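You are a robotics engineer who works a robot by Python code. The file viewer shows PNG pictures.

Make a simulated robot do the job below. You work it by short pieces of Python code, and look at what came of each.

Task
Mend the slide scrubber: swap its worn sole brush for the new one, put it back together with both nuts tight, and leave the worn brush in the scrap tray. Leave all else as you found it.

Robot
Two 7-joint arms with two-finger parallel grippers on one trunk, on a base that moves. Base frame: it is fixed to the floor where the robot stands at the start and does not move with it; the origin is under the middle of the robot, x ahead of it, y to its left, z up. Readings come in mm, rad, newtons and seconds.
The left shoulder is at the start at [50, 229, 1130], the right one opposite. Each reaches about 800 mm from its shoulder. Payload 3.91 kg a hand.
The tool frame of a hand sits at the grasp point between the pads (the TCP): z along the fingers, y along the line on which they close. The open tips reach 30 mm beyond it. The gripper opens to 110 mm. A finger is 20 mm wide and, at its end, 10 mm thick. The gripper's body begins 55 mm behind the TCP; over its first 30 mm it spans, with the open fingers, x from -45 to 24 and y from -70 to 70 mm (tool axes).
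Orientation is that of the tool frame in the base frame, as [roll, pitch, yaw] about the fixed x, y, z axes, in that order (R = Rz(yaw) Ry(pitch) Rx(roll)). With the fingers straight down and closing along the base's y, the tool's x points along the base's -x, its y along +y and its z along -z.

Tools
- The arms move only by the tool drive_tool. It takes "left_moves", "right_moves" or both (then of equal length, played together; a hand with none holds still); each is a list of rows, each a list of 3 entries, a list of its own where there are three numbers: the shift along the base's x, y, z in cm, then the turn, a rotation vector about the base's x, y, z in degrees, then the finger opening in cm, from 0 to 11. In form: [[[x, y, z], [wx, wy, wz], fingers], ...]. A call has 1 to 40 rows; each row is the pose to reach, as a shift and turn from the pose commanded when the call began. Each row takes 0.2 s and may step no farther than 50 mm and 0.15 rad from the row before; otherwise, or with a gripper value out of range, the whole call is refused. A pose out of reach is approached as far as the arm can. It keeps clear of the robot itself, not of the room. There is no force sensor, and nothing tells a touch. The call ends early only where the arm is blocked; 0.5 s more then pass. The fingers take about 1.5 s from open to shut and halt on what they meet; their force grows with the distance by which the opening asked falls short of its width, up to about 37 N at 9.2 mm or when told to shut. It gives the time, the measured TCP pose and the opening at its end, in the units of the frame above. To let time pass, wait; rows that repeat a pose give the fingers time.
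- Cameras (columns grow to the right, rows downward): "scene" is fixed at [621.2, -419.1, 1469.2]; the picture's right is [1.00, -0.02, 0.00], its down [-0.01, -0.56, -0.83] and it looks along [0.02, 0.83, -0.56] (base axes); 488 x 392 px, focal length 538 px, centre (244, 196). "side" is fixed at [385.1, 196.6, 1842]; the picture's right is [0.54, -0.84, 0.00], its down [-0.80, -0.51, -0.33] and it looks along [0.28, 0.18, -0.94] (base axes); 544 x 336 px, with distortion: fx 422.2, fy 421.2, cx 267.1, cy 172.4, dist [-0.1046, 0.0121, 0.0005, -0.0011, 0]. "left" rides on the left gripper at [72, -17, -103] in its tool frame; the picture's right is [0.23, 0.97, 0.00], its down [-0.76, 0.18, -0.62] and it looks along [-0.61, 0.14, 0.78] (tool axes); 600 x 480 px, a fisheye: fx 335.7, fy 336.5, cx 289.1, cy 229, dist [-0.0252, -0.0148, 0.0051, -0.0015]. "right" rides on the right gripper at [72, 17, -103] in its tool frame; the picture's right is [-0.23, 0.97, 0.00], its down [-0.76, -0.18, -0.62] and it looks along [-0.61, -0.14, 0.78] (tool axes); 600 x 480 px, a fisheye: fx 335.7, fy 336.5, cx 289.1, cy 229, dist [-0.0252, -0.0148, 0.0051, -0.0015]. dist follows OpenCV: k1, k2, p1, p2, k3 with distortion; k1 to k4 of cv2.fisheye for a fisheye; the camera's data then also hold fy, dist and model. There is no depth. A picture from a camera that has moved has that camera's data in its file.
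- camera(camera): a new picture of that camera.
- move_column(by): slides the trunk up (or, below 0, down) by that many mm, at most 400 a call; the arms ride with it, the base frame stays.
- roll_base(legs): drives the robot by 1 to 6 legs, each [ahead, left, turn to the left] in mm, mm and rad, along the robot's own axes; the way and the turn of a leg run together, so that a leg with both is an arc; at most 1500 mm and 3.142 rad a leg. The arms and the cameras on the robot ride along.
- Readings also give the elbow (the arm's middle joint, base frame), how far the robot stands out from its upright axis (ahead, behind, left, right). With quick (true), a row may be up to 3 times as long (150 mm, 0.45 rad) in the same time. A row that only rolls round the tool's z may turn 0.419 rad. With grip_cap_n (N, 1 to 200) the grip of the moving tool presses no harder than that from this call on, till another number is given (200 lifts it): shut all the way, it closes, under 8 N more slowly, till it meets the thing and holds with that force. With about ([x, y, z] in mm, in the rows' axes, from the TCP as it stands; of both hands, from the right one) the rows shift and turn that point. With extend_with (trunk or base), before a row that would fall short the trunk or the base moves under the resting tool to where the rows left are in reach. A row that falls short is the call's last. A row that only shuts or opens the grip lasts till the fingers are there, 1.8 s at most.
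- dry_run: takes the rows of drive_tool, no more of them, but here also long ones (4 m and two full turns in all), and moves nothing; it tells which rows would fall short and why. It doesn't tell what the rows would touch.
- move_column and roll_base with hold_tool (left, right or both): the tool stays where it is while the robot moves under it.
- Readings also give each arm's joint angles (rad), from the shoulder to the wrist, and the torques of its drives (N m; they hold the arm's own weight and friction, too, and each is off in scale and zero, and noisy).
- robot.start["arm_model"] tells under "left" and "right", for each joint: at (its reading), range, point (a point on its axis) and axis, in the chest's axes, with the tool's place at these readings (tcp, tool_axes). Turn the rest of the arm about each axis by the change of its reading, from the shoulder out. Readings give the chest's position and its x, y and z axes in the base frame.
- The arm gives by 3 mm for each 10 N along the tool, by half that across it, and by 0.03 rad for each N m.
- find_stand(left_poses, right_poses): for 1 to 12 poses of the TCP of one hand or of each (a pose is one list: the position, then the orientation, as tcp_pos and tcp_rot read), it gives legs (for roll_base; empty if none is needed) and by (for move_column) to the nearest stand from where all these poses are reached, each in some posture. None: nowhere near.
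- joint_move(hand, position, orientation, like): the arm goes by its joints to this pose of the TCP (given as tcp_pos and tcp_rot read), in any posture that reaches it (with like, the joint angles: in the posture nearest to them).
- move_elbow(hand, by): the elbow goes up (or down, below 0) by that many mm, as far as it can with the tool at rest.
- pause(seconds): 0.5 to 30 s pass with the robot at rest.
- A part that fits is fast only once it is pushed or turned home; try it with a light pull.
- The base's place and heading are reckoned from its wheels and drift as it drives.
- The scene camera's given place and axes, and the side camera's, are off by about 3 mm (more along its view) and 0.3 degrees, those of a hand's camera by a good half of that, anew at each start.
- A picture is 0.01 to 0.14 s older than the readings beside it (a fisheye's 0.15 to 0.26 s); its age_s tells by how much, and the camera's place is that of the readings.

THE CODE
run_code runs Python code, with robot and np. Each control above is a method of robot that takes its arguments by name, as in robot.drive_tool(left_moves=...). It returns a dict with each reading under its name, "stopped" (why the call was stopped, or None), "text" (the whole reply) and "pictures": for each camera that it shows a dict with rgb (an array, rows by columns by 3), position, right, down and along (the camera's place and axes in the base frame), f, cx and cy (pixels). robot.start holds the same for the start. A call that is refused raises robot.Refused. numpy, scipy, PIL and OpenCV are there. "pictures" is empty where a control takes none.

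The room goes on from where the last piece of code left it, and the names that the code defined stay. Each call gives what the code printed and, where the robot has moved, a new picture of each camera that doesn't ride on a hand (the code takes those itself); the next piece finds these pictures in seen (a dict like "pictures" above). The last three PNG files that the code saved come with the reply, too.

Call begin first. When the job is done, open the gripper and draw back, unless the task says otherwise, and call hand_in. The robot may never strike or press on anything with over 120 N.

Request:
begin()

```text
The code runs in /workdir/runs/start0.
time: 0.0
left_tcp_pos: [138.4, 477.8, 1087.4]
left_tcp_rot: [3.141, 0.001, -3.139]
left_opening: 109.6
left_joint angles: [1.869, 0.052, 1.129, 2.238, 1.072, 1.698, 0.75]
left_joint torques: [8.26, -2.33, -4.45, -2.9, 0.04, -0.09, 0.04]
left_elbow: [342.0, 259.3, 1228.9]
right_tcp_pos: [465.6, 0.1, 1066.5]
right_tcp_rot: [-3.141, 0.0, 3.141]
right_opening: 110.1
right_joint angles: [1.728, 0.195, -1.379, 1.41, -1.45, 1.813, -1.897]
right_joint torques: [19.62, -0.17, 4.94, -0.87, 0.16, 0.03, 0.05]
right_elbow: [354.8, -270.0, 1181.6]
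trunk travel left (down, up): [-350.0, 153.0]
robot x, y, heading: [0.6, 1.6, 0.004]
stands out: [511.0, 295.0, 548.0, 333.0]
chest position: [-0.6, -0.4, 1129.1]
chest axes: [[1.0, 0.0, 0.0], [0.0, 1.0, 0.0], [0.0, 0.0, 1.0]]
at 0 s; pictures: scene, side
```

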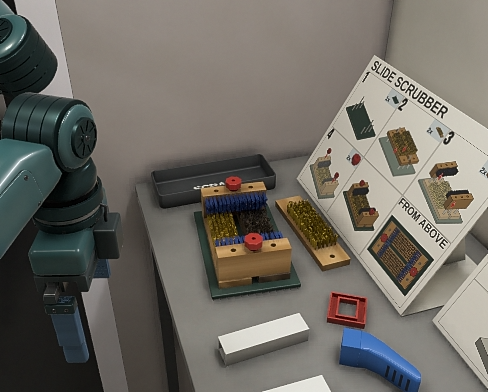

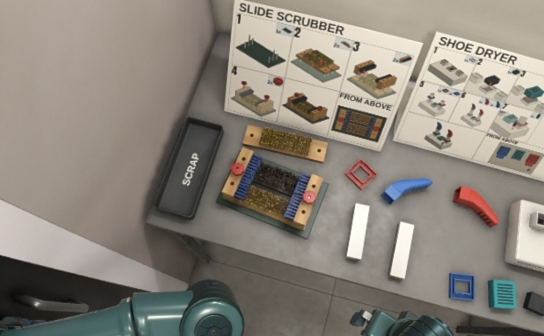

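```python
import numpy as np, cv2
from PIL import Image
s=robot.start
print(s.keys())
for k,v in s.items():
    if k not in('pictures','text'): print(k,v)
for n,p in s['pictures'].items():
    print(n,{k:v for k,v in p.items() if k!='rgb'})
    Image.fromarray(p['rgb']).resize((p['rgb'].shape[1]*3,p['rgb'].shape[0]*3),Image.LANCZOS).save(f'{n}.png')
```

```text
dict_keys(['stopped', 'text', 'time', 'left_tcp_pos', 'left_tcp_rot', 'left_opening', 'left_joint angles', 'left_joint torques', 'left_elbow', 'right_tcp_pos', 'right_tcp_rot', 'right_opening', 'right_joint angles', 'right_joint torques', 'right_elbow', 'trunk travel left (down, up)', 'robot x, y, heading', 'stands out', 'chest position', 'chest axes', 'pictures', 'arm_model'])
stopped None
time 0.0
left_tcp_pos [138.4, 477.8, 1087.4]
left_tcp_rot [3.141, 0.001, -3.139]
left_opening 109.6
left_joint angles [1.869, 0.052, 1.129, 2.238, 1.072, 1.698, 0.75]
left_joint torques [8.26, -2.33, -4.45, -2.9, 0.04, -0.09, 0.04]
left_elbow [342.0, 259.3, 1228.9]
right_tcp_pos [465.6, 0.1, 1066.5]
right_tcp_rot [-3.141, 0.0, 3.141]
right_opening 110.1
right_joint angles [1.728, 0.195, -1.379, 1.41, -1.45, 1.813, -1.897]
right_joint torques [19.62, -0.17, 4.94, -0.87, 0.16, 0.03, 0.05]
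right_elbow [354.8, -270.0, 1181.6]
trunk travel left (down, up) [-350.0, 153.0]
robot x, y, heading [0.6, 1.6, 0.004]
stands out [511.0, 295.0, 548.0, 333.0]
chest position [-0.6, -0.4, 1129.1]
chest axes [[1.0, 0.0, 0.0], [0.0, 1.0, 0.0], [0.0, 0.0, 1.0]]
arm_model {'left': {'at': [1.86977, 0.05271, 1.1294, 2.23821, 1.07128, 1.69855, 0.75067], 'range': [[-1.15192, 2.96706], [-0.40143, 2.56563], [-2.56563, 2.56563], [0.03491, 2.51327], [-2.86234, 2.86234], [-2.00713, 2.00713], [-3.00197, 3.00197]], 'point': [[50.0, 164.6, 0.0], [50.0, 229.0, 0.0], [138.8, 233.9, 27.4], [342.4, 263.4, 99.1], [285.7, 340.4, 120.8], [137.7, 478.4, 146.8], [137.7, 478.4, 91.8]], 'axis': [[0.0, -1.0, 0.0], [-0.2945, 0.0, 0.9556], [-0.9543, -0.0527, -0.2941], [-0.2448, -0.4265, 0.8707], [0.7253, -0.6765, -0.1275], [-0.6821, -0.7313, 0.0001], [0.0001, 0.0, 1.0]], 'slides': [False, False, False, False, False, False, False], 'tcp': [137.7, 478.4, -43.2], 'tool_axes': [[-1.0, 0.0, 0.0001], [0.0, 1.0, 0.0], [-0.0001, 0.0, -1.0]]}, 'right': {'at': [1.72857, 0.19478, -1.37916, 1.40953, -1.44985, 1.81305, -1.89717], 'range': [[-1.15192, 2.96706], [-0.40143, 2.56563], [-2.56563, 2.56563], [0.03491, 2.51327], [-2.86234, 2.86234], [-2.00713, 2.00713], [-3.00197, 3.00197]], 'point': [[50.0, -164.6, 0.0], [50.0, -229.0, 0.0], [140.1, -247.0, 14.3], [353.5, -269.7, 52.2], [402.0, -188.4, 77.5], [465.5, -0.8, 126.5], [465.5, -0.8, 71.5]], 'axis': [[0.0, -1.0, 0.0], [0.1572, 0.0, -0.9876], [0.9689, -0.1936, 0.1542], [-0.1907, -0.1868, 0.9637], [0.3112, 0.9196, 0.2399], [-0.9472, 0.3206, -0.0001], [0.0001, 0.0, -1.0]], 'slides': [False, False, False, False, False, False, False], 'tcp': [465.5, -0.8, -63.5], 'tool_axes': [[-1.0, 0.0, -0.0001], [0.0, 1.0, 0.0], [0.0001, 0.0, -1.0]]}}
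scene {'position': array([ 621.2, -419.1, 1469.2]), 'right': array([ 0.9997, -0.0228,  0.    ]), 'down': array([-0.0127, -0.556 , -0.8311]), 'along': array([ 0.019 ,  0.8309, -0.5562]), 'f': 538.5, 'cx': 244.0, 'cy': 196.0, 'age_s': 0.105}
right {'position': array([ 393.1,   14.9, 1169.5]), 'right': array([0.2269, 0.9739, 0.0012]), 'down': array([ 0.7615, -0.1782,  0.6232]), 'along': array([ 0.6071, -0.1405, -0.7821]), 'f': 335.7, 'cx': 289.1, 'cy': 229.0, 'fy': 336.5, 'dist': array([-0.0252, -0.0148,  0.0051, -0.0015]), 'model': 'fisheye', 'age_s': 0.227}
left {'position': array([  65.7,  460.8, 1189.2]), 'right': array([-0.2277,  0.9738, -0.0017]), 'down': array([0.7612, 0.1791, 0.6233]), 'along': array([ 0.6072,  0.1407, -0.7819]), 'f': 335.7, 'cx': 289.1, 'cy': 229.0, 'fy': 336.5, 'dist': array([-0.0252, -0.0148,  0.0051, -0.0015]), 'model': 'fisheye', 'age_s': 0.223}
side {'position': array([ 385.1,  196.6, 1842. ]), 'right': array([ 0.5381, -0.8429,  0.    ]), 'down': array([-0.7953, -0.5078, -0.3311]), 'along': array([ 0.2791,  0.1782, -0.9436]), 'f': 422.2, 'cx': 267.1, 'cy': 172.4, 'fy': 421.2, 'dist': array([-0.1046,  0.0121,  0.0005, -0.0011,  0.    ]), 'model': 'radial', 'age_s': 0.085}
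at 0 s; pictures: right.png, left.png, side.png
```

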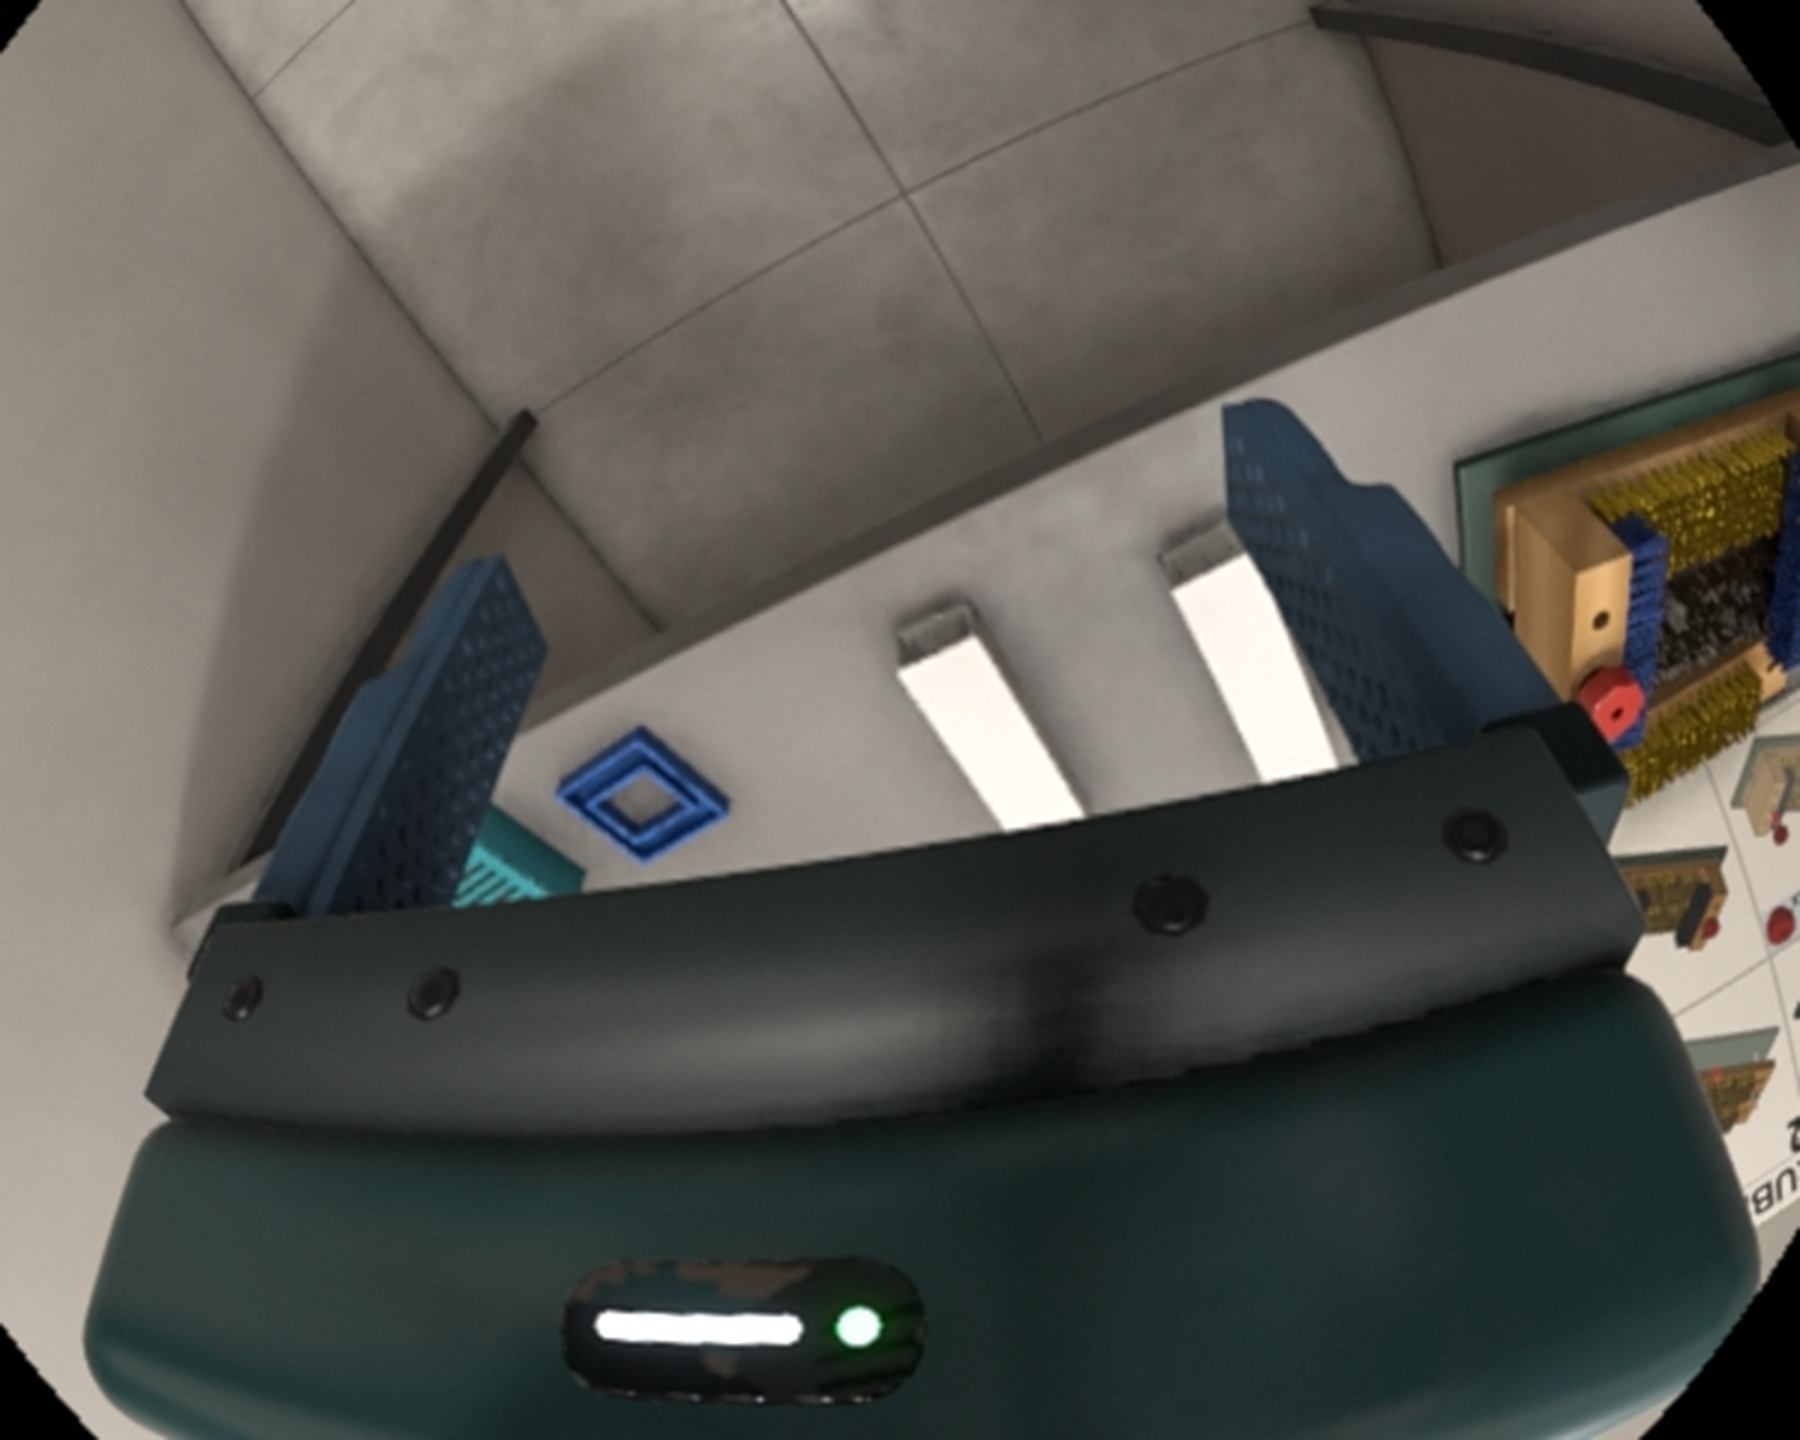

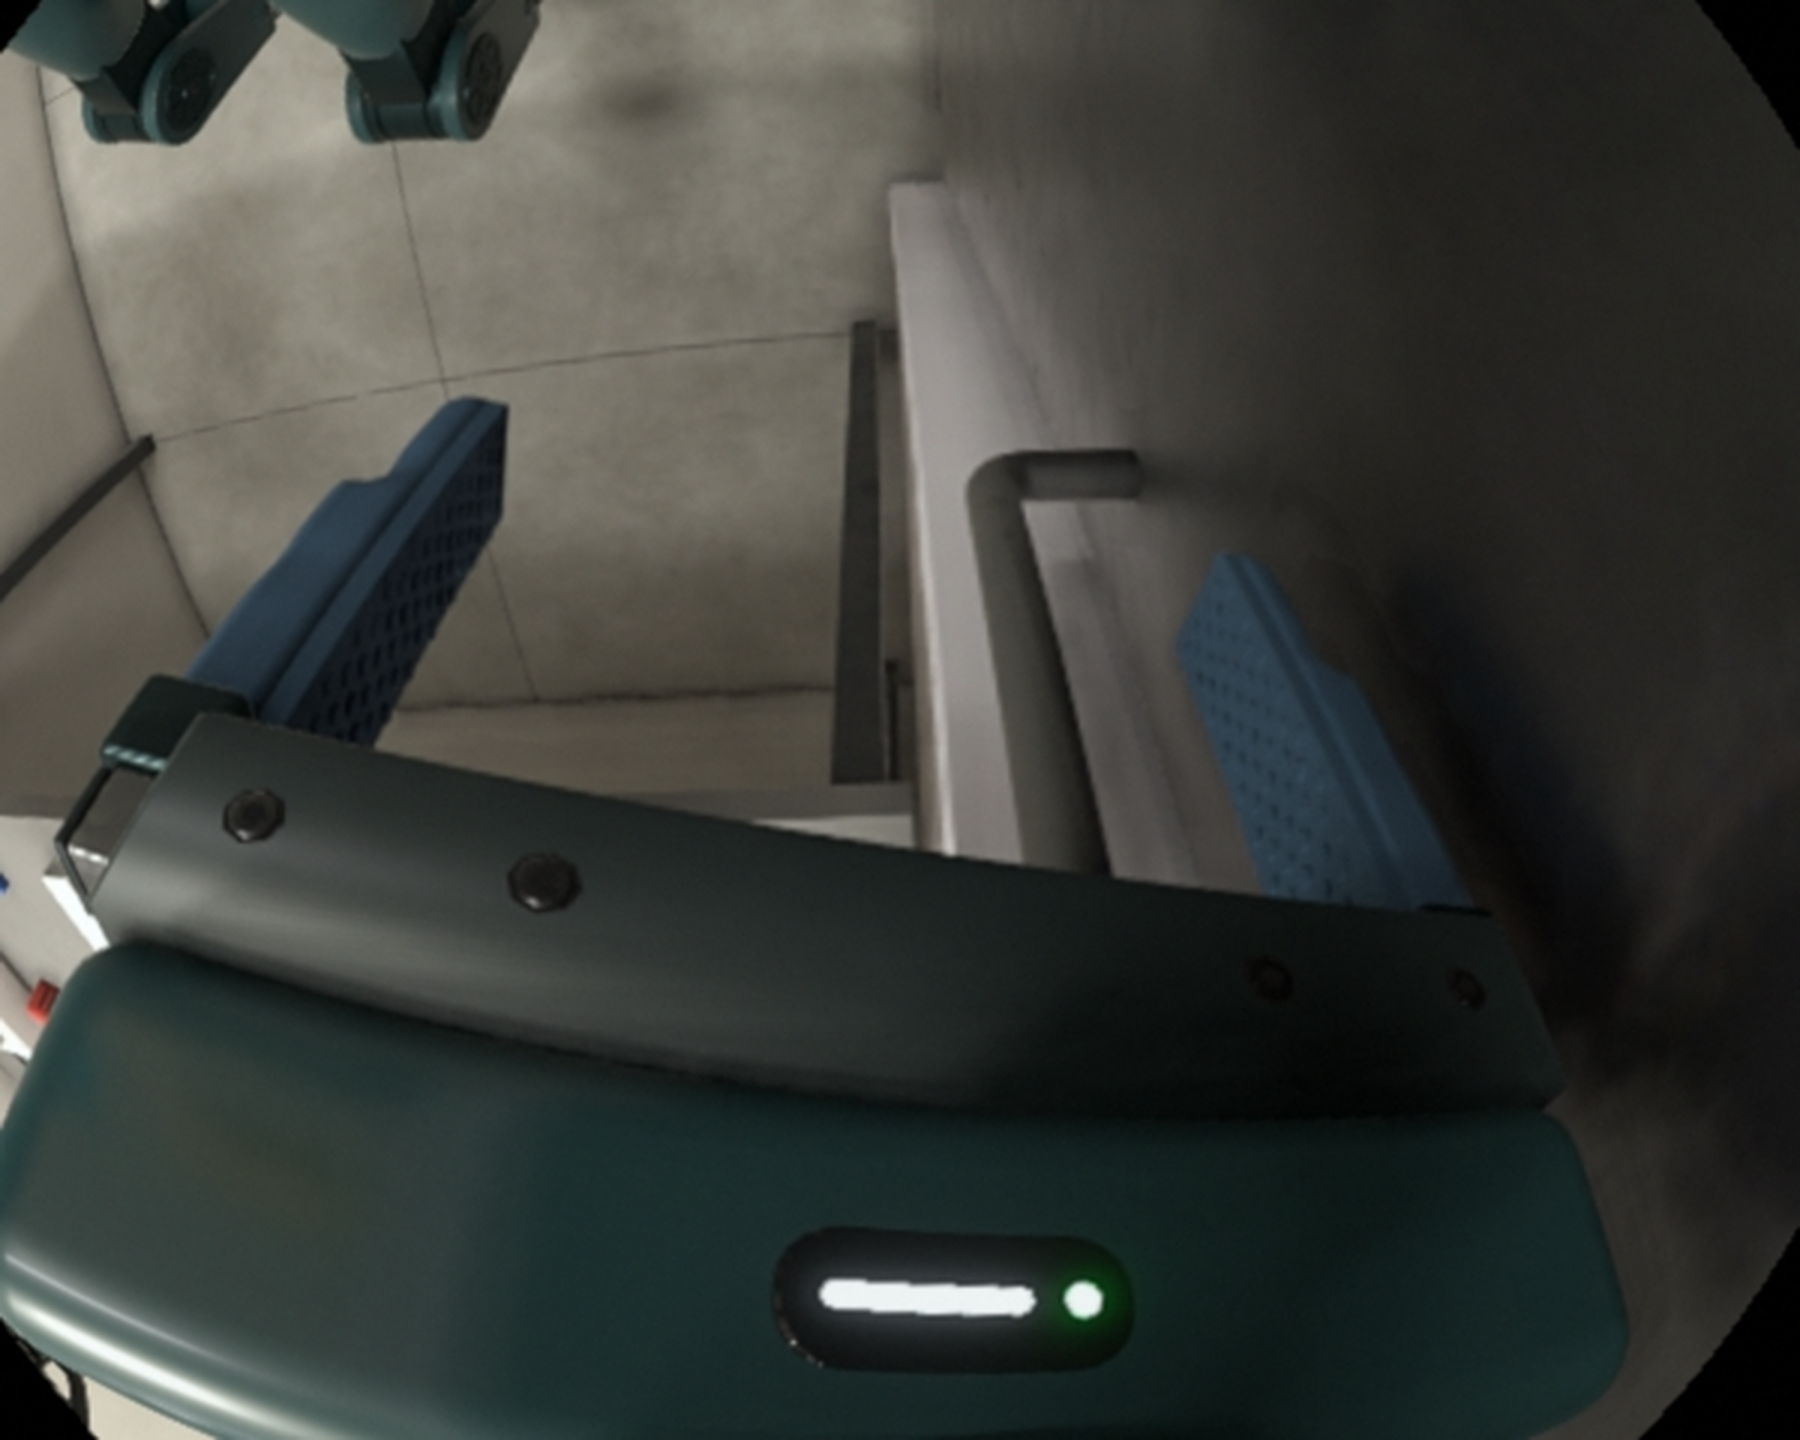

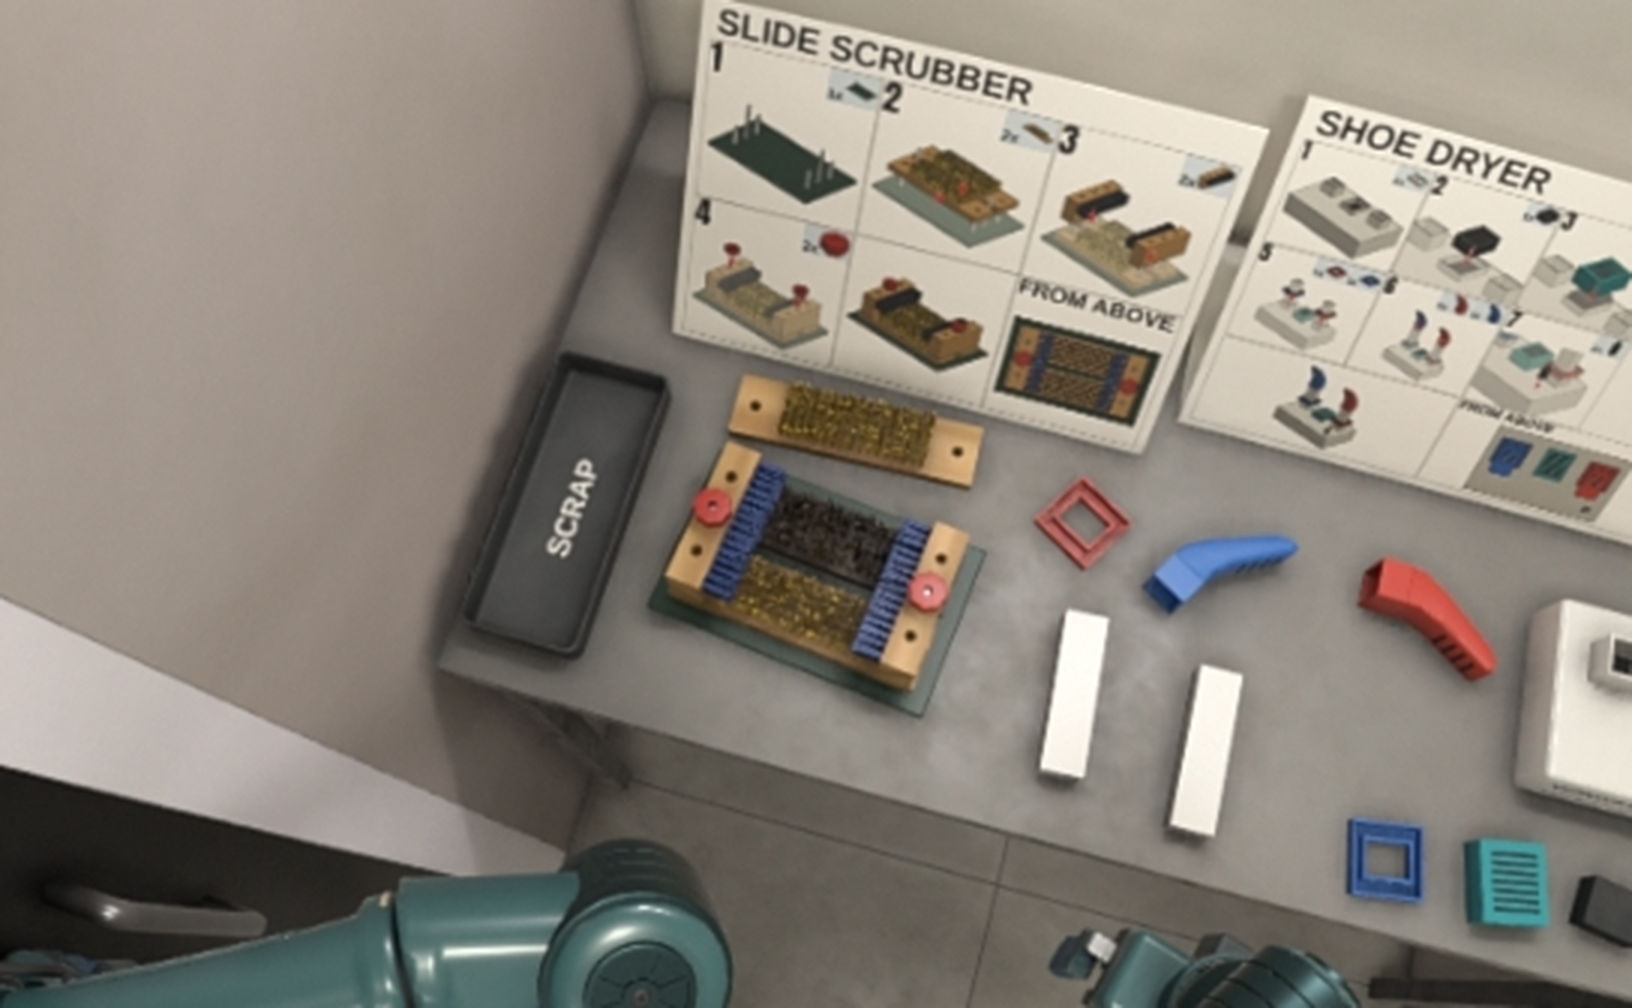

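View /workdir/runs/start0/scene.png

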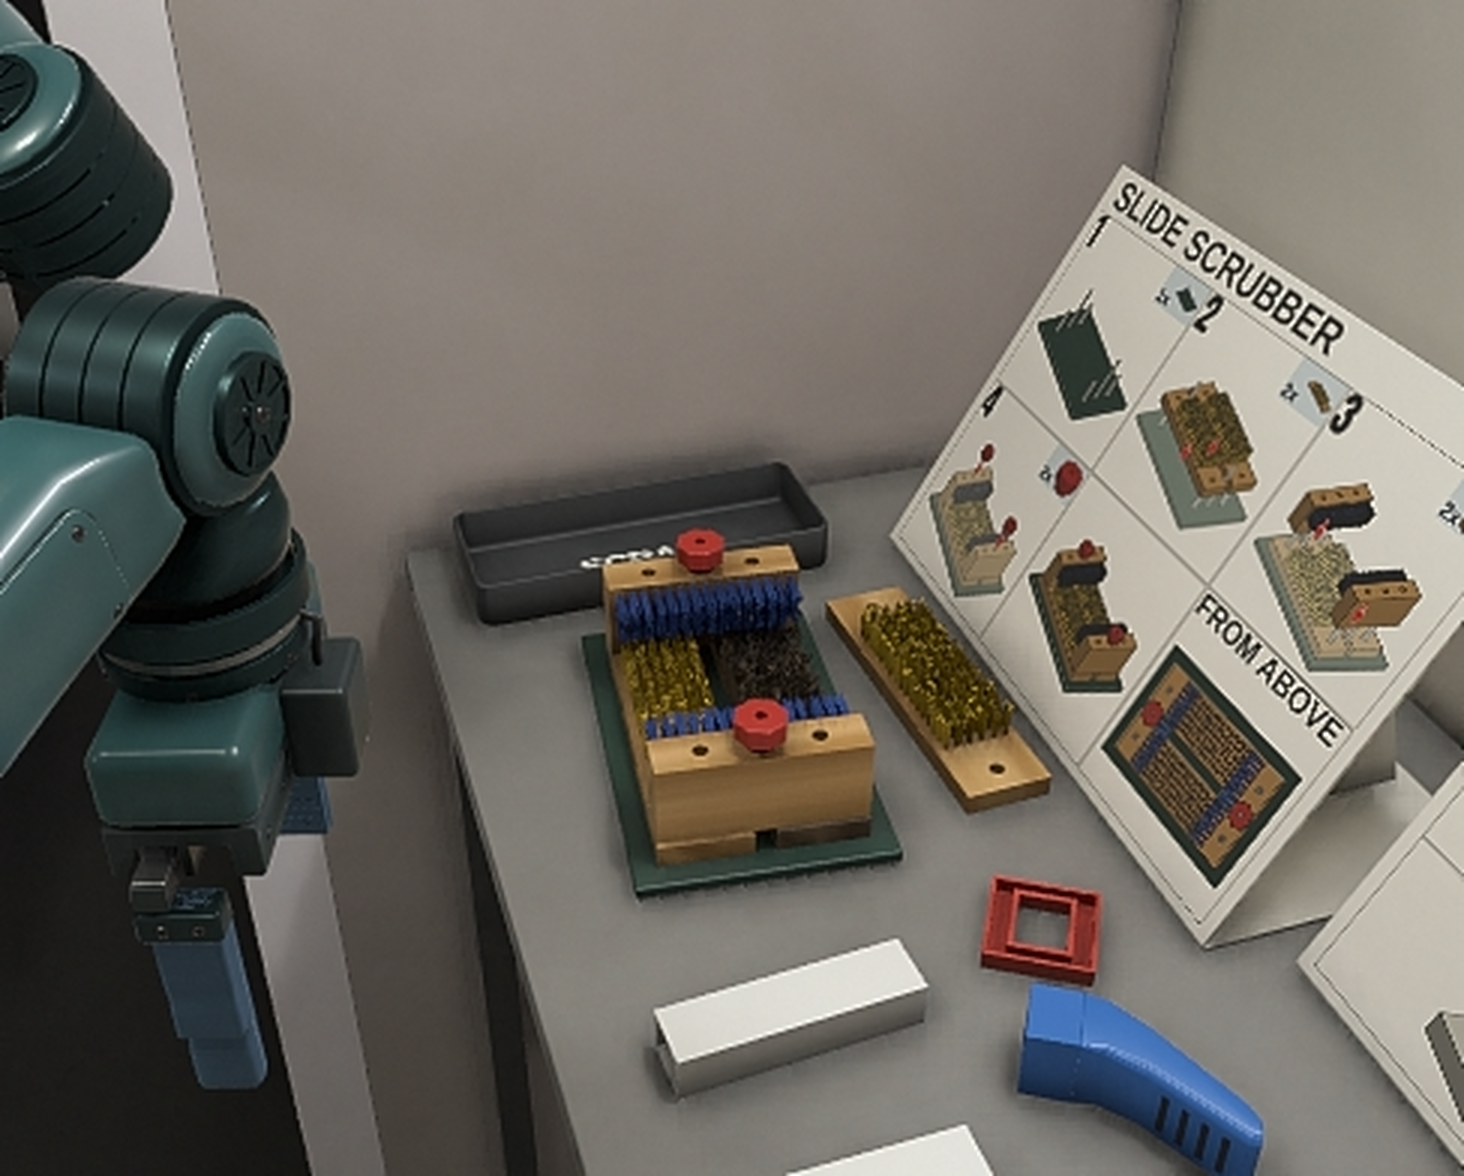

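```python
from scipy.spatial.transform import Rotation as Rot
from scipy.optimize import least_squares
def camM(p): return np.array([p['right'],p['down'],p['along']],float)
def Kof(p): return np.array([[p['f'],0,p['cx']],[0,p.get('fy',p['f']),p['cy']],[0,0,1.]])
def ray(p,uv):
    uv=np.array(uv,float).reshape(-1,1,2)
    m=p.get('model')
    if m=='fisheye':
        x=(uv[:,0,0]-p['cx'])/p['f']; y=(uv[:,0,1]-p['cy'])/p['fy']
        td=np.hypot(x,y); th=td.copy(); k=p['dist']
        for _ in range(20):
            th=td/(1+k[0]*th**2+k[1]*th**4+k[2]*th**6+k[3]*th**8)
        s=np.sin(th)/np.maximum(td,1e-9)
        d=np.c_[x*s,y*s,np.cos(th)]
    else:
        n=cv2.undistortPoints(uv,Kof(p),np.array(p.get('dist',np.zeros(5)),float)).reshape(-1,2)
        d=np.c_[n,np.ones(len(n))]
    d=d@camM(p); d/=np.linalg.norm(d,axis=1)[:,None]
    return d[0] if len(d)==1 else d
def proj(p,X):
    X=np.array(X,float); one=X.ndim==1
    c=(X.reshape(-1,3)-p['position'])@camM(p).T
    if p.get('model')=='fisheye':
        r=np.hypot(c[:,0],c[:,1]); th=np.arctan2(r,c[:,2]); k=p['dist']
        td=th*(1+k[0]*th**2+k[1]*th**4+k[2]*th**6+k[3]*th**8)
        s=td/np.maximum(r,1e-9)
        uv=np.c_[p['cx']+p['f']*c[:,0]*s,p['cy']+p['fy']*c[:,1]*s]
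    else:
        x=c[:,0]/c[:,2];y=c[:,1]/c[:,2]
        k=np.array(p.get('dist',np.zeros(5)),float)
        r2=x*x+y*y; f=1+k[0]*r2+k[1]*r2**2+k[4]*r2**3
        xd=x*f+2*k[2]*x*y+k[3]*(r2+2*x*x); yd=y*f+k[2]*(r2+2*y*y)+2*k[3]*x*y
        uv=np.c_[p['cx']+p['f']*xd,p['cy']+p.get('fy',p['f'])*yd]
    return uv[0] if one else uv
def tri(obs):
    A=np.zeros((3,3));b=np.zeros(3)
    for p,uv in obs:
        d=ray(p,uv);M=np.eye(3)-np.outer(d,d);A+=M;b+=M@p['position']
    X=np.linalg.solve(A,b)
    return X,[np.round(proj(p,X)-np.array(uv),1) for p,uv in obs]
def onz(p,uv,z):
    d=ray(p,uv); 
    if d.ndim==1: return p['position']+d*(z-p['position'][2])/d[2]
    return p['position']+d*((z-p['position'][2])/d[:,2])[:,None]
np.set_printoptions(precision=1,suppress=True,linewidth=160)
P0=robot.start['pictures']; sc=P0['scene']; sd=P0['side']
def u3(a): return (np.array(a)+0.5)/3-0.5
pts={'nutFar':((700,541),(712,506)),'nutNear':((761,716),(927,592)),
'hFarL':((649,572),(696,551)),'hFarR':((752,561),(731,477)),
'hNearL':((700,750),(910,636)),'hNearR':((821,735),(941,558)),
'newNear':((997,769),(958,452)),
'plNL':((637,892),(921,714)),'plNR':((902,853),(986,551)),'plFL':((583,636),(649,604)),
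'tableCorner':((408,553),(438,665)),
'trayFL':((455,516),(466,622)),'trayFR':((785,462),(563,353)),'trayNR':((828,522),(668,379)),'trayNL':((478,592),(580,655)),
'cardBL':((890,537),(673,333)),'cardBR':((1208,947),(1141,453)),'cardTL':((1123,165),(703,0)),
'tube1':((897,938),(1066,610)),'tube2':((928,986),(1109,615)),'tube3':((654,1010),(1040,770)),'tube4':((678,1062),(1084,777))}
for k,(a,b) in pts.items():
    print(k,*tri([(sc,u3(a)),(sd,u3(b))]))
```

```text
nutFar [622.  430.  937.8] [array([ 1. , -0.4]), array([-0.3,  0.8])]
nutNear [652.8 257.9 935. ] [array([ 0.8, -0.3]), array([-0.2,  0.5])]
hFarL [590.  424.7 918.7] [array([ 1. , -0.3]), array([-0.3,  0.8])]
hFarR [654.7 435.7 918.9] [array([ 1.1, -0.4]), array([-0.3,  0.9])]
hNearL [620.8 252.1 917.4] [array([ 1.2, -0.4]), array([-0.3,  0.9])]
hNearR [686.5 263.8 917. ] [array([ 1.2, -0.5]), array([-0.3,  0.8])]
newNear [794.1 303.6 857.6] [array([ 1.2, -0.5]), array([-0.4,  0.8])]
plNL [587.2 215.6 849.9] [array([ 2. , -0.7]), array([-0.4,  1.4])]
plNR [732.3 240.2 852. ] [array([ 1.5, -0.6]), array([-0.4,  1. ])]
plFL [545.4 446.9 855.1] [array([ 1.5, -0.5]), array([-0.4,  1.1])]
tableCorner [412.9 563.9 846.6] [array([ 1.2, -0.3]), array([-0.3,  0.9])]
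trayFL [451.3 552.6 883.9] [array([ 1.1, -0.3]), array([-0.3,  0.9])]
trayFR [684.6 628.7 881.1] [array([ 0.4, -0.1]), array([-0.1,  0.3])]
trayNR [710.6 538.2 884.1] [array([ 0.7, -0.3]), array([-0.2,  0.6])]
trayNL [477.8 461.9 880.8] [array([ 1.7, -0.5]), array([-0.4,  1.4])]
cardBL [759.9 571.5 850.9] [array([ 1.1, -0.5]), array([-0.4,  0.9])]
cardBR [884.1 172.  845.7] [array([ 1. , -0.4]), array([-0.3,  0.6])]
cardTL [ 901.5  612.4 1110.4] [array([ 0.1, -0.1]), array([-0.1,  0.1])]
tube1 [719.1 160.7 867.9] [array([ 1.1, -0.4]), array([-0.3,  0.7])]
tube2 [732.4 129.1 868. ] [array([ 2.1, -0.8]), array([-0.5,  1.3])]
tube3 [596.8 115.9 868.2] [array([ 1. , -0.4]), array([-0.2,  0.6])]
tube4 [609.3  84.3 868.7] [array([ 1.6, -0.6]), array([-0.3,  1. ])]
at 0 s; pictures: none, as the robot has not moved
```

```python
def ortho(p,z,x0,x1,y0,y1,s=1.0,grid=50):
    # picture: up = +x, left = +y
    xs=np.arange(x1,x0,-1/s); ys=np.arange(y1,y0,-1/s)
    Y,X=np.meshgrid(ys,xs)
    uv=proj(p,np.c_[X.ravel(),Y.ravel(),np.full(X.size,z)]).reshape(*X.shape,2).astype(np.float32)
    im=cv2.remap(p['rgb'],uv[...,0],uv[...,1],cv2.INTER_CUBIC)
    if grid:
        o=im.copy()
        for x in np.arange(np.ceil(x0/grid)*grid,x1,grid):
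            r=int(round((x1-x)*s)); cv2.line(o,(0,r),(im.shape[1],r),(0,255,255),1); cv2.putText(im,str(int(x)),(2,r-2),0,0.45,(255,255,0),1);cv2.putText(o,str(int(x)),(2,r-2),0,0.45,(255,255,0),1)
        for y in np.arange(np.ceil(y0/grid)*grid,y1,grid):
            c=int(round((y1-y)*s)); cv2.line(o,(c,0),(c,im.shape[0]),(0,255,255),1); cv2.putText(im,str(int(y)),(c+2,12),0,0.45,(255,255,0),1);cv2.putText(o,str(int(y)),(c+2,12),0,0.45,(255,255,0),1)
        im=cv2.addWeighted(im,0.75,o,0.25,0)
    return im
def save(im,n): Image.fromarray(im).save(n)
save(ortho(sd,842,300,1100,-400,750,1.2),'o1.png')
for n,uv in {'c1':(438,665),'c2':(650,98),'e':(1632,1030),'e2':(1100,855)}.items(): print(n,onz(sd,u3(uv),842))
print('floor',onz(sd,u3((566,855)),0),onz(sd,u3((600,775)),0))
L=P0['left']
for uv in [(935,10),(937,110),(890,185),(940,182),(400,712),(830,690),(50,100),(210,635),(860,322)]: print(uv,onz(L,u3(uv),0))
Rr=P0['right']
for uv in [(185,0),(490,420),(660,632),(1440,268),(1365,40),(528,412),(1315,12)]: print(uv,onz(Rr,u3(uv),0))
```

```text
c1 [415.3 566.4 842. ]
c2 [964.1 739.8 842. ]
e [ 672.4 -386.9  842. ]
e2 [571.5  41.8 842. ]
floor [320.1 553.8   0. ] [439.7 578.7   0. ]
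(935, 10) [ 38.2 528.3   0. ]
(937, 110) [157.2 560.2   0. ]
(890, 185) [260.4 530.1   0. ]
(940, 182) [242.6 585.4   0. ]
(400, 712) [1219.2  -78.4    0. ]
(830, 690) [1006.2  619.2    0. ]
(50, 100) [ 205.9 -720.7    0. ]
(210, 635) [1135.4 -455.3    0. ]
(860, 322) [438.2 535.5   0. ]
(185, 0) [  12.7 -789.5    0. ]
(490, 420) [ 752.2 -575.9    0. ]
(660, 632) [1131.9 -464.7    0. ]
(1440, 268) [791.3 687.7   0. ]
(1365, 40) [481.3 600.    0. ]
(528, 412) [ 757.6 -520.2    0. ]
(1315, 12) [444.7 536.4   0. ]
at 0 s; pictures: o1.png
```

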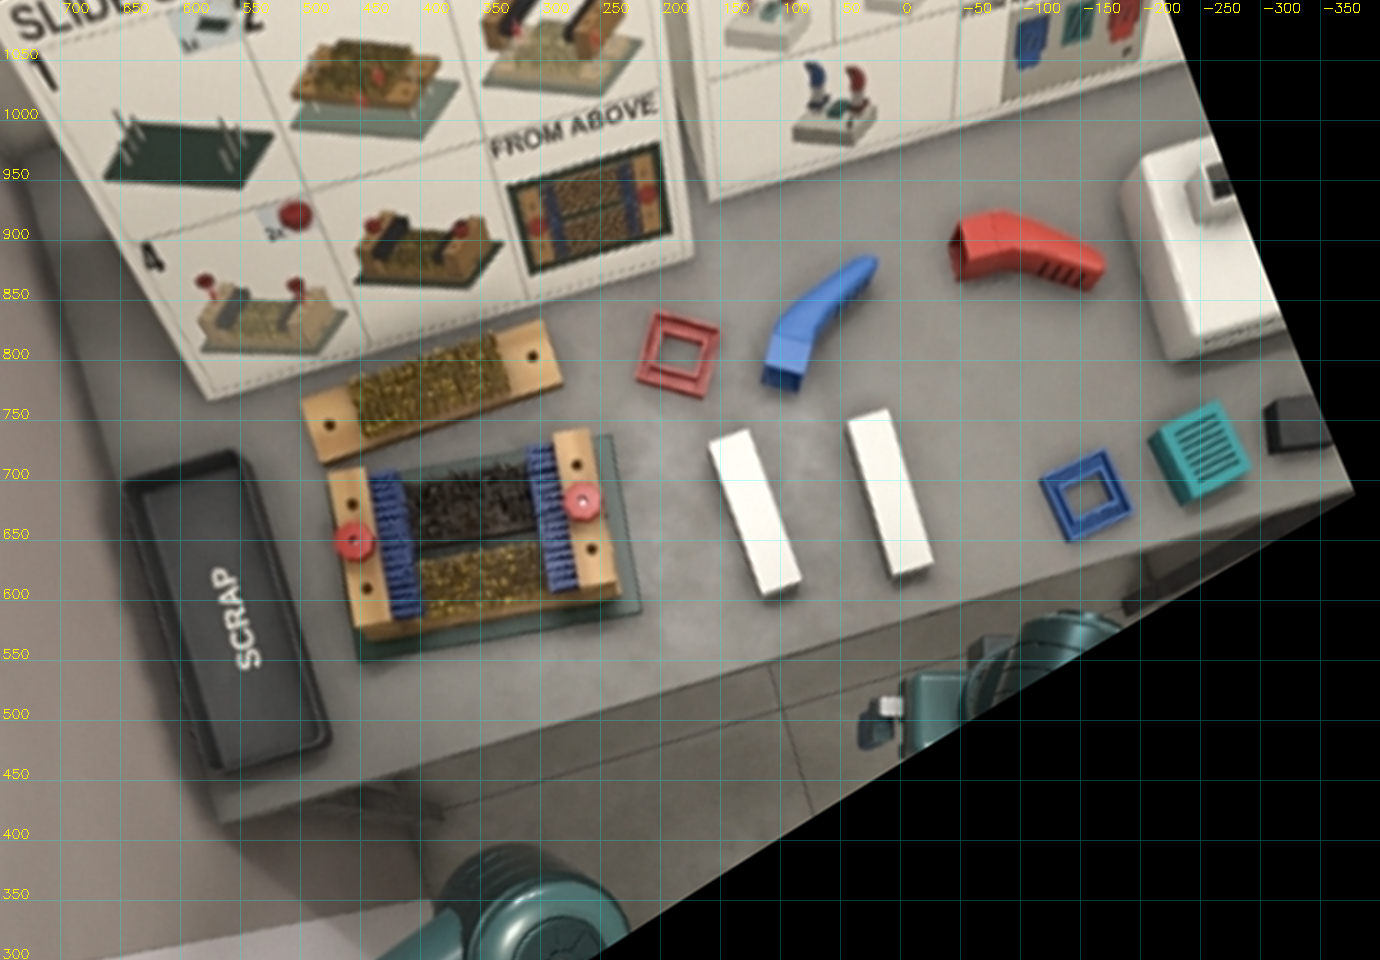

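```python
print(tri([(sd,u3((105,905))),(L,u3((1000,478)))]))
print(tri([(sd,u3((55,885))),(L,u3((1135,475)))]))
print(tri([(sd,u3((262,925))),(L,u3((1062,872)))]))
AM=robot.start['arm_model']
def fk(hand,q,chest=None,axes=None):
    m=AM[hand]; Rm=np.eye(3); t=np.zeros(3); pts=[]
    for i in range(7):
        p=np.array(m['point'][i]); a=np.array(m['axis'][i]); a=a/np.linalg.norm(a)
        pts.append(Rm@p+t)
        Ri=Rot.from_rotvec(a*(q[i]-m['at'][i])).as_matrix()
        t=t+Rm@(p-Ri@p); Rm=Rm@Ri
    tcp=Rm@np.array(m['tcp'])+t; Rt=Rm@np.array(m['tool_axes']).T
    pts=np.array(pts+[tcp])
    if chest is not None:
        A=np.array(axes).T
        pts=pts@A.T+np.array(chest); Rt=A@Rt
    return pts,Rt
for h in('left','right'): print(fk(h,s[h+'_joint angles'],s['chest position'],s['chest axes'])[0])
print(fk('left',np.zeros(7))[0],fk('left',np.zeros(7))[1])
r=robot.dry_run(left_moves=[[[0,-5,0],[0,0,0],11],[[5,-10,0],[0,0,0],11],[[20,-10,0],[0,0,0],11],[[30,-10,0],[0,0,0],11]]); print(r['text'])
def down(yaw): return [np.pi,0,np.pi+np.radians(yaw)]
poses=[[622,430,940]+down(10),[652,258,940]+down(10),[770,385,870]+down(100),[580,545,900]+down(18),[670,350,870]+down(100)]
for kw in ({'left_poses':poses},{'right_poses':poses},{'left_poses':poses,'right_poses':poses[:2]}):
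    print(robot.find_stand(**kw)['text'])
```

```text
(array([ 157.4,  542.3, 1025.8]), [array([13.9, 16.3]), array([53.9, 40.9])])
(array([ 150.7,  577.4, 1016.9]), [array([17.5, 15.3]), array([56.1, 37.4])])
(array([ 212.4,  511.4, 1044.6]), [array([-12.8,  -5.9]), array([-38.9, -12.5])])
[[  49.4  164.2 1129.1]
 [  49.4  228.6 1129.1]
 [ 138.2  233.4 1156.4]
 [ 341.9  262.8 1228. ]
 [ 285.3  339.8 1249.8]
 [ 137.4  477.9 1276. ]
 [ 137.4  478.  1221. ]
 [ 137.2  478.2 1086. ]]
[[  49.4 -165.  1129.1]
 [  49.4 -229.4 1129.1]
 [ 139.5 -247.4 1143.3]
 [ 352.9 -270.2 1181.1]
 [ 401.4 -188.9 1206.4]
 [ 464.9   -1.2 1255.4]
 [ 464.9   -1.2 1200.4]
 [ 464.8   -1.2 1065.4]]
[[  50.   164.6    0. ]
 [  50.   229.     0. ]
 [  50.   229.   -93.1]
 [  70.   229.  -310. ]
 [  50.   229.1 -406. ]
 [  50.   229.  -610. ]
 [  50.   229.  -665. ]
 [  50.1  229.  -800. ]] [[-1. -0.  0.]
 [-0.  1.  0.]
 [-0.  0. -1.]]
left hand would fall short: row 3, 4 (row 3: joint 2, 6 at its end (1 is at the shoulder); short by 63.0 mm and 0.0 rad; another posture of the arm reaches the last pose; with extend_with the robot looks for a place from which the rows are in reach)
legs: [[300.0, 0.0, 0.0]]
by: 0.0
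legs: [[150.0, 225.0, 0.0], [0.0, 0.0, 1.047]]
by: 0.0
legs: [[375.0, 150.0, 0.0], [0.0, 0.0, 0.262]]
by: 0.0
at 0 s; pictures: scene, side
```

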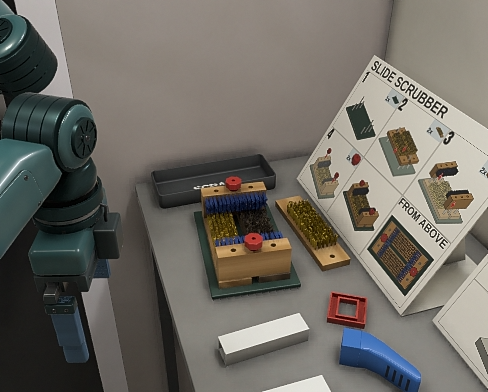

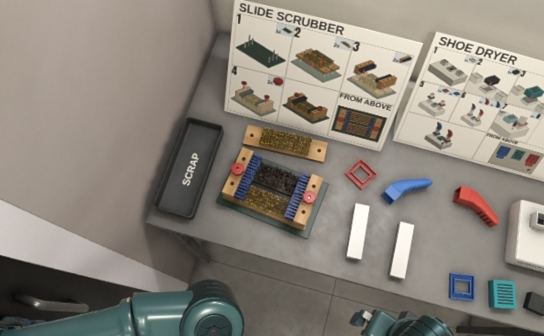

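```python
def R_of(rpy): return Rot.from_euler('xyz',rpy).as_matrix()
def rpy_of(R): return Rot.from_matrix(R).as_euler('xyz').tolist()
def Rz(d): return Rot.from_euler('z',d,degrees=True).as_matrix()
def Rax(a,d):
    a=np.array(a,float); return Rot.from_rotvec(a/np.linalg.norm(a)*np.radians(d)).as_matrix()
RD=np.diag([-1.,1,-1])
def Rdown(yaw): return Rz(yaw)@RD
def yaw_of(R): return np.degrees(np.arctan2(-R[1,0],-R[0,0]))
TH=np.radians(16); U=np.array([np.cos(TH),np.sin(TH),0]); V=np.array([-np.sin(TH),np.cos(TH),0]); Z=np.array([0,0,1.])
def uv(p): p=np.array(p); return np.array([p@U,p@V,p@Z]).T
def xy(u,v,z): return u*U+v*V+z*Z
last=dict(robot.start)
cmd={}; grip={'left':11.,'right':11.}
def sync(h=None):
    for k in (['left','right'] if h is None else [h]):
        cmd[k]=[np.array(last[k+'_tcp_pos'],float),R_of(last[k+'_tcp_rot'])]
sync()
def upd(r):
    for k,v in r.items():
        if k!='pictures': last[k]=v
    if r.get('stopped'): print('STOPPED:',r['stopped'])
    return r
def st(hs=('left','right')):
    if isinstance(hs,str): hs=[hs]
    for h in hs:
        R=R_of(last[h+'_tcp_rot']); 
        print(h,'pos',np.array(last[h+'_tcp_pos']),'err',np.array(last[h+'_tcp_pos'])-cmd[h][0],'rerr',np.round(np.degrees(Rot.from_matrix(R@cmd[h][1].T).as_rotvec()),2).tolist(),'yaw %.1f'%yaw_of(R),'open',last[h+'_opening'],'\n   q',last[h+'_joint angles'],'elb uv',uv(last[h+'_elbow']),'\n   tq',last[h+'_joint torques'])
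    print('t',last['time'],'base',last['robot x, y, heading'],'chest z',last['chest position'][2],'out',last['stands out'])
for q in [(130,140),(420,140),(250,30),(540,20)]: print(onz(L,u3(q),0))
d=-200*V
r=upd(robot.roll_base(legs=[[d[0],d[1],0]])); sync(); st(); print(r['text'])
```

```text
[ 283.5 -536.1    0. ]
[286.7 -49.    0. ]
[ 135.8 -326.7    0. ]
[123.5  85.5   0. ]
left pos [ 193.4  285.9 1088. ] err [0. 0. 0.] rerr [0.0, 0.0, 0.0] yaw 0.1 open 109.6 
   q [1.869, 0.052, 1.129, 2.238, 1.072, 1.698, 0.75] elb uv [ 403.2  -42.3 1229.9] 
   tq [8.56, -1.89, -4.41, -3.12, 0.02, -0.06, 0.03]
right pos [ 521.6 -194.1 1067.2] err [0. 0. 0.] rerr [0.0, 0.0, 0.0] yaw -0.0 open 110.1 
   q [1.728, 0.195, -1.379, 1.41, -1.45, 1.813, -1.897] elb uv [ 266.4 -558.9 1180.7] 
   tq [19.92, -0.48, 4.93, -1.21, 0.15, 0.11, 0.04]
t 2.4 base [55.5, -192.0, 0.005] chest z 1129.2 out [510.0, 295.0, 549.0, 333.0]
time: 2.4
left_tcp_pos: [193.4, 285.9, 1088.0]
left_tcp_rot: [3.141, 0.001, -3.139]
left_opening: 109.6
left_joint angles: [1.869, 0.052, 1.129, 2.238, 1.072, 1.698, 0.75]
left_joint torques: [8.56, -1.89, -4.41, -3.12, 0.02, -0.06, 0.03]
left_elbow: [399.2, 70.5, 1229.9]
right_tcp_pos: [521.6, -194.1, 1067.2]
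right_tcp_rot: [-3.141, 0.0, 3.141]
right_opening: 110.1
right_joint angles: [1.728, 0.195, -1.379, 1.41, -1.45, 1.813, -1.897]
right_joint torques: [19.92, -0.48, 4.93, -1.21, 0.15, 0.11, 0.04]
right_elbow: [410.1, -463.8, 1180.7]
trunk travel left (down, up): [-350.0, 153.0]
robot x, y, heading: [55.5, -192.0, 0.005]
stands out: [510.0, 295.0, 549.0, 333.0]
chest position: [56.6, -192.6, 1129.2]
chest axes: [[1.0, -0.0001, 0.0002], [0.0001, 1.0, -0.0004], [-0.0002, 0.0004, 1.0]]
at 2 s; pictures: scene, side
```

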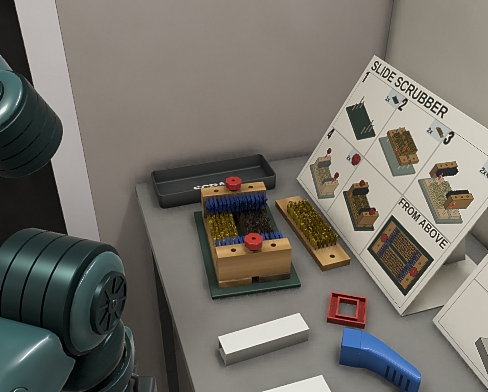

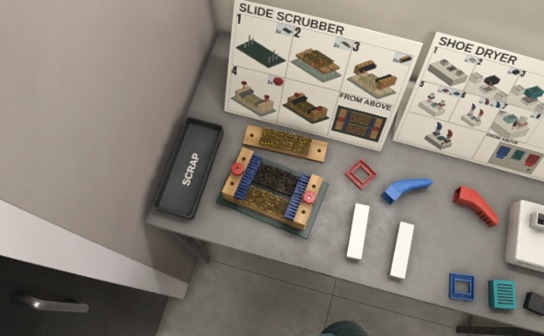

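```python
REF={k:dict(v) for k,v in seen.items()}
def lim(h): return np.array(AM[h]['range'])
# analytic-ish IK family: numeric, with joint 3 fixed
def ik(h,pos,R,q0,chest,axes,fix=None,elb=None):
    lo,hi=lim(h).T
    def res(q):
        p,Rt=fk(h,q,chest,axes)
        e=np.r_[(p[-1]-pos),200*Rot.from_matrix(Rt@R.T).as_rotvec()]
        if fix is not None: e=np.r_[e,200*(q[2]-fix)]
        else: e=np.r_[e,0.3*(q-q0)]
        return e
    r=least_squares(res,np.clip(q0,lo+1e-3,hi-1e-3),bounds=(lo,hi),max_nfev=40)
    return r.x,np.linalg.norm(r.fun[:6])
def family(h,pos,R,chest,axes,n=25):
    out=[]
    sg=1 if h=='left' else -1
    for j3 in np.linspace(-2,2,n):
        for q0 in ([1.0,0.3,j3,1.2,0,0.5,0],[1.5,0.3,j3,1.4,j3,1.6,0]):
            q,e=ik(h,pos,R,np.array(q0,float),chest,axes,fix=j3)
            if e<1 and abs(q[2]-j3)<0.01: out.append(q); break
    return out
def stand(u,v,hd,z):
    return xy(u,v,z),Rz(16+hd).T
import time
t=time.time()
for (u,v,hd,z) in [(320,0,30,1250)]:
    c,A=stand(u,v,hd,z)
    for h,name,p,R in [('right','farnut',[622,430,945],Rdown(45)),('right','worn',[670,350,880],Rdown(100)),('right','tray',xy(709,350,880),Rdown(16)),('left','hold',xy(640,150,900),Rdown(16))]:
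        print(h,name)
        for q in family(h,np.array(p,float),R,c,A,n=9):
            print('   ',np.round(q,2).tolist(),uv(fk(h,q,c,A)[0][3]))
print(time.time()-t)
```

```text
right farnut
    [1.61, 0.11, -2.0, 1.4, 1.69, -1.16, 1.27] [ 754.4  -32.  1253. ]
    [1.25, 0.18, -1.5, 1.4, 1.26, -1.53, 1.24] [ 749.   -56.4 1153.7]
    [0.9, 0.06, -1.0, 1.4, 0.78, -1.85, 1.04] [ 694.3  -49.6 1064.8]
right worn
    [1.45, 0.38, -2.0, 1.59, 1.44, -1.1, 0.33] [ 779.5 -112.7 1207.5]
    [1.09, 0.44, -1.5, 1.59, 1.13, -1.44, 0.22] [ 756.9 -144.7 1116.7]
    [0.72, 0.33, -1.0, 1.59, 0.77, -1.74, 0.01] [ 698.5 -143.6 1033.4]
right tray
    [1.33, -0.37, -2.0, 0.52, 1.75, -1.21, 1.43] [ 649.2   74.2 1173.7]
    [1.18, -0.34, -1.5, 0.52, 1.21, -1.35, 1.41] [ 644.9   65.3 1142.1]
    [1.03, -0.39, -1.0, 0.52, 0.67, -1.47, 1.33] [ 624.9   65.  1115.7]
left hold
    [1.48, 0.11, -2.0, 1.72, 1.41, -1.15, 1.14] [ 508.5  390.  1214.6]
    [1.02, 0.19, -1.5, 1.72, 1.03, -1.61, 0.97] [ 457.   388.6 1089.2]
    [0.55, 0.03, -1.0, 1.72, 0.52, -1.96, 0.61] [401.3 304.1 991.7]
9.830134630203247
at 2 s; pictures: none, as the robot has not moved
```

```python
def rows_for(h,wps,step=30.,astep=7.0):
    # wps: list of (pos,R,grip) absolute ; returns list of absolute poses
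    p0,R0=cmd[h]; g0=grip[h]; out=[]
    for p,R,g in wps:
        p=p0 if p is None else np.array(p,float); R=R0 if R is None else R; g=g0 if g is None else g
        rv=Rot.from_matrix(R@R0.T).as_rotvec()
        n=max(1,int(np.ceil(np.linalg.norm(p-p0)/step-1e-6)),int(np.ceil(np.degrees(np.linalg.norm(rv))/astep-1e-6)))
        for i in range(1,n+1):
            out.append((p0+(p-p0)*i/n,Rot.from_rotvec(rv*i/n).as_matrix()@R0,g))
        p0,R0,g0=p,R,g
    return out
def rel(h,poses):
    p0,R0=cmd[h]
    return [[((p-p0)/10).tolist(),np.degrees(Rot.from_matrix(R@R0.T).as_rotvec()).tolist(),float(g)] for p,R,g in poses]
def play(h,poses,**kw):
    r=None
    for i in range(0,len(poses),40):
        ch=poses[i:i+40]
        r=upd(robot.drive_tool(**{h+'_moves':rel(h,ch)},**kw))
        if r.get('stopped') or 'short' in r['text']:
            print('!!',[l for l in r['text'].split('\n') if not l.startswith(('left_','right_','chest','trunk','stands','robot x'))]); sync(h); grip[h]=ch[-1][2]; return False
        cmd[h]=[ch[-1][0].copy(),ch[-1][1].copy()]; grip[h]=ch[-1][2]
    return True
def go(h,p=None,R=None,g=None,step=30.,astep=7.,**kw): return play(h,rows_for(h,[(p,R,g)],step,astep),**kw)
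def path(h,wps,step=30.,astep=7.,**kw): return play(h,rows_for(h,wps,step,astep),**kw)
def dry(h,wps):
    t=robot.dry_run(**{h+'_moves':rel(h,rows_for(h,wps,100,30))})['text']; print(t); return t
def cam(n):
    r=robot.camera(camera=n); upd(r); return r['pictures'][n]
def show(p,n,k=2,box=None,rot=False):
    im=Image.fromarray(p['rgb'])
    if box: im=im.crop(box)
    im=im.resize((int(im.width*k),int(im.height*k)),Image.LANCZOS)
    if rot: im=im.rotate(180)
    im.save(n)
R1=Rdown(-80); R2=Rax([0,1,0],35)@Rdown(-160)
print(R2[:,2])
t=dry('right',[(None,R1,None),(None,Rdown(-160),None),(cmd['right'][0]+[-120,0,0],R2,None)])
```

```text
[-0.6  0.  -0.8]
every row is in reach
at 2 s; pictures: scene, side
```

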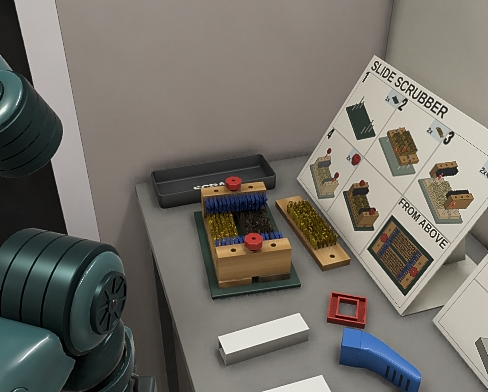

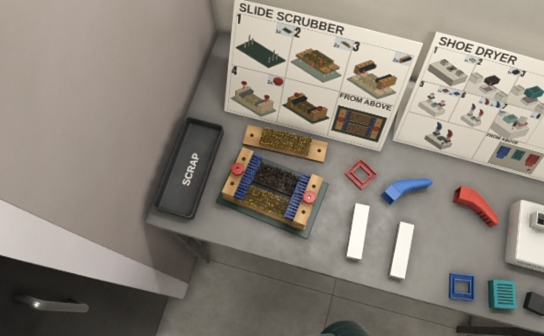

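```python
pstart=cmd['right'][0].copy()
path('right',[(None,R1,None),(None,Rdown(-160),None)])
b1=cam('right')
path('right',[(pstart+[-120,0,0],R2,None)])
b2=cam('right'); st('right')
save(np.hstack([b1['rgb'][::-1,::-1],b2['rgb'][::-1,::-1]]),'a.png')
```

```text
right pos [ 402.7 -193.8 1065.7] err [ 1.1  0.3 -1.5] rerr [-0.17, -0.03, 0.1] yaw -156.1 open 110.1 
   q [1.758, 0.232, -1.527, 1.501, -0.794, 1.819, 1.038] elb uv [ 262.  -566.1 1188.9] 
   tq [17.91, -0.2, 4.87, -2.01, 0.75, 0.3, -0.03]
t 9.1 base [55.6, -192.3, 0.005] chest z 1132.3 out [507.0, 295.0, 549.0, 338.0]
at 9 s; pictures: scene, side, a.png
```

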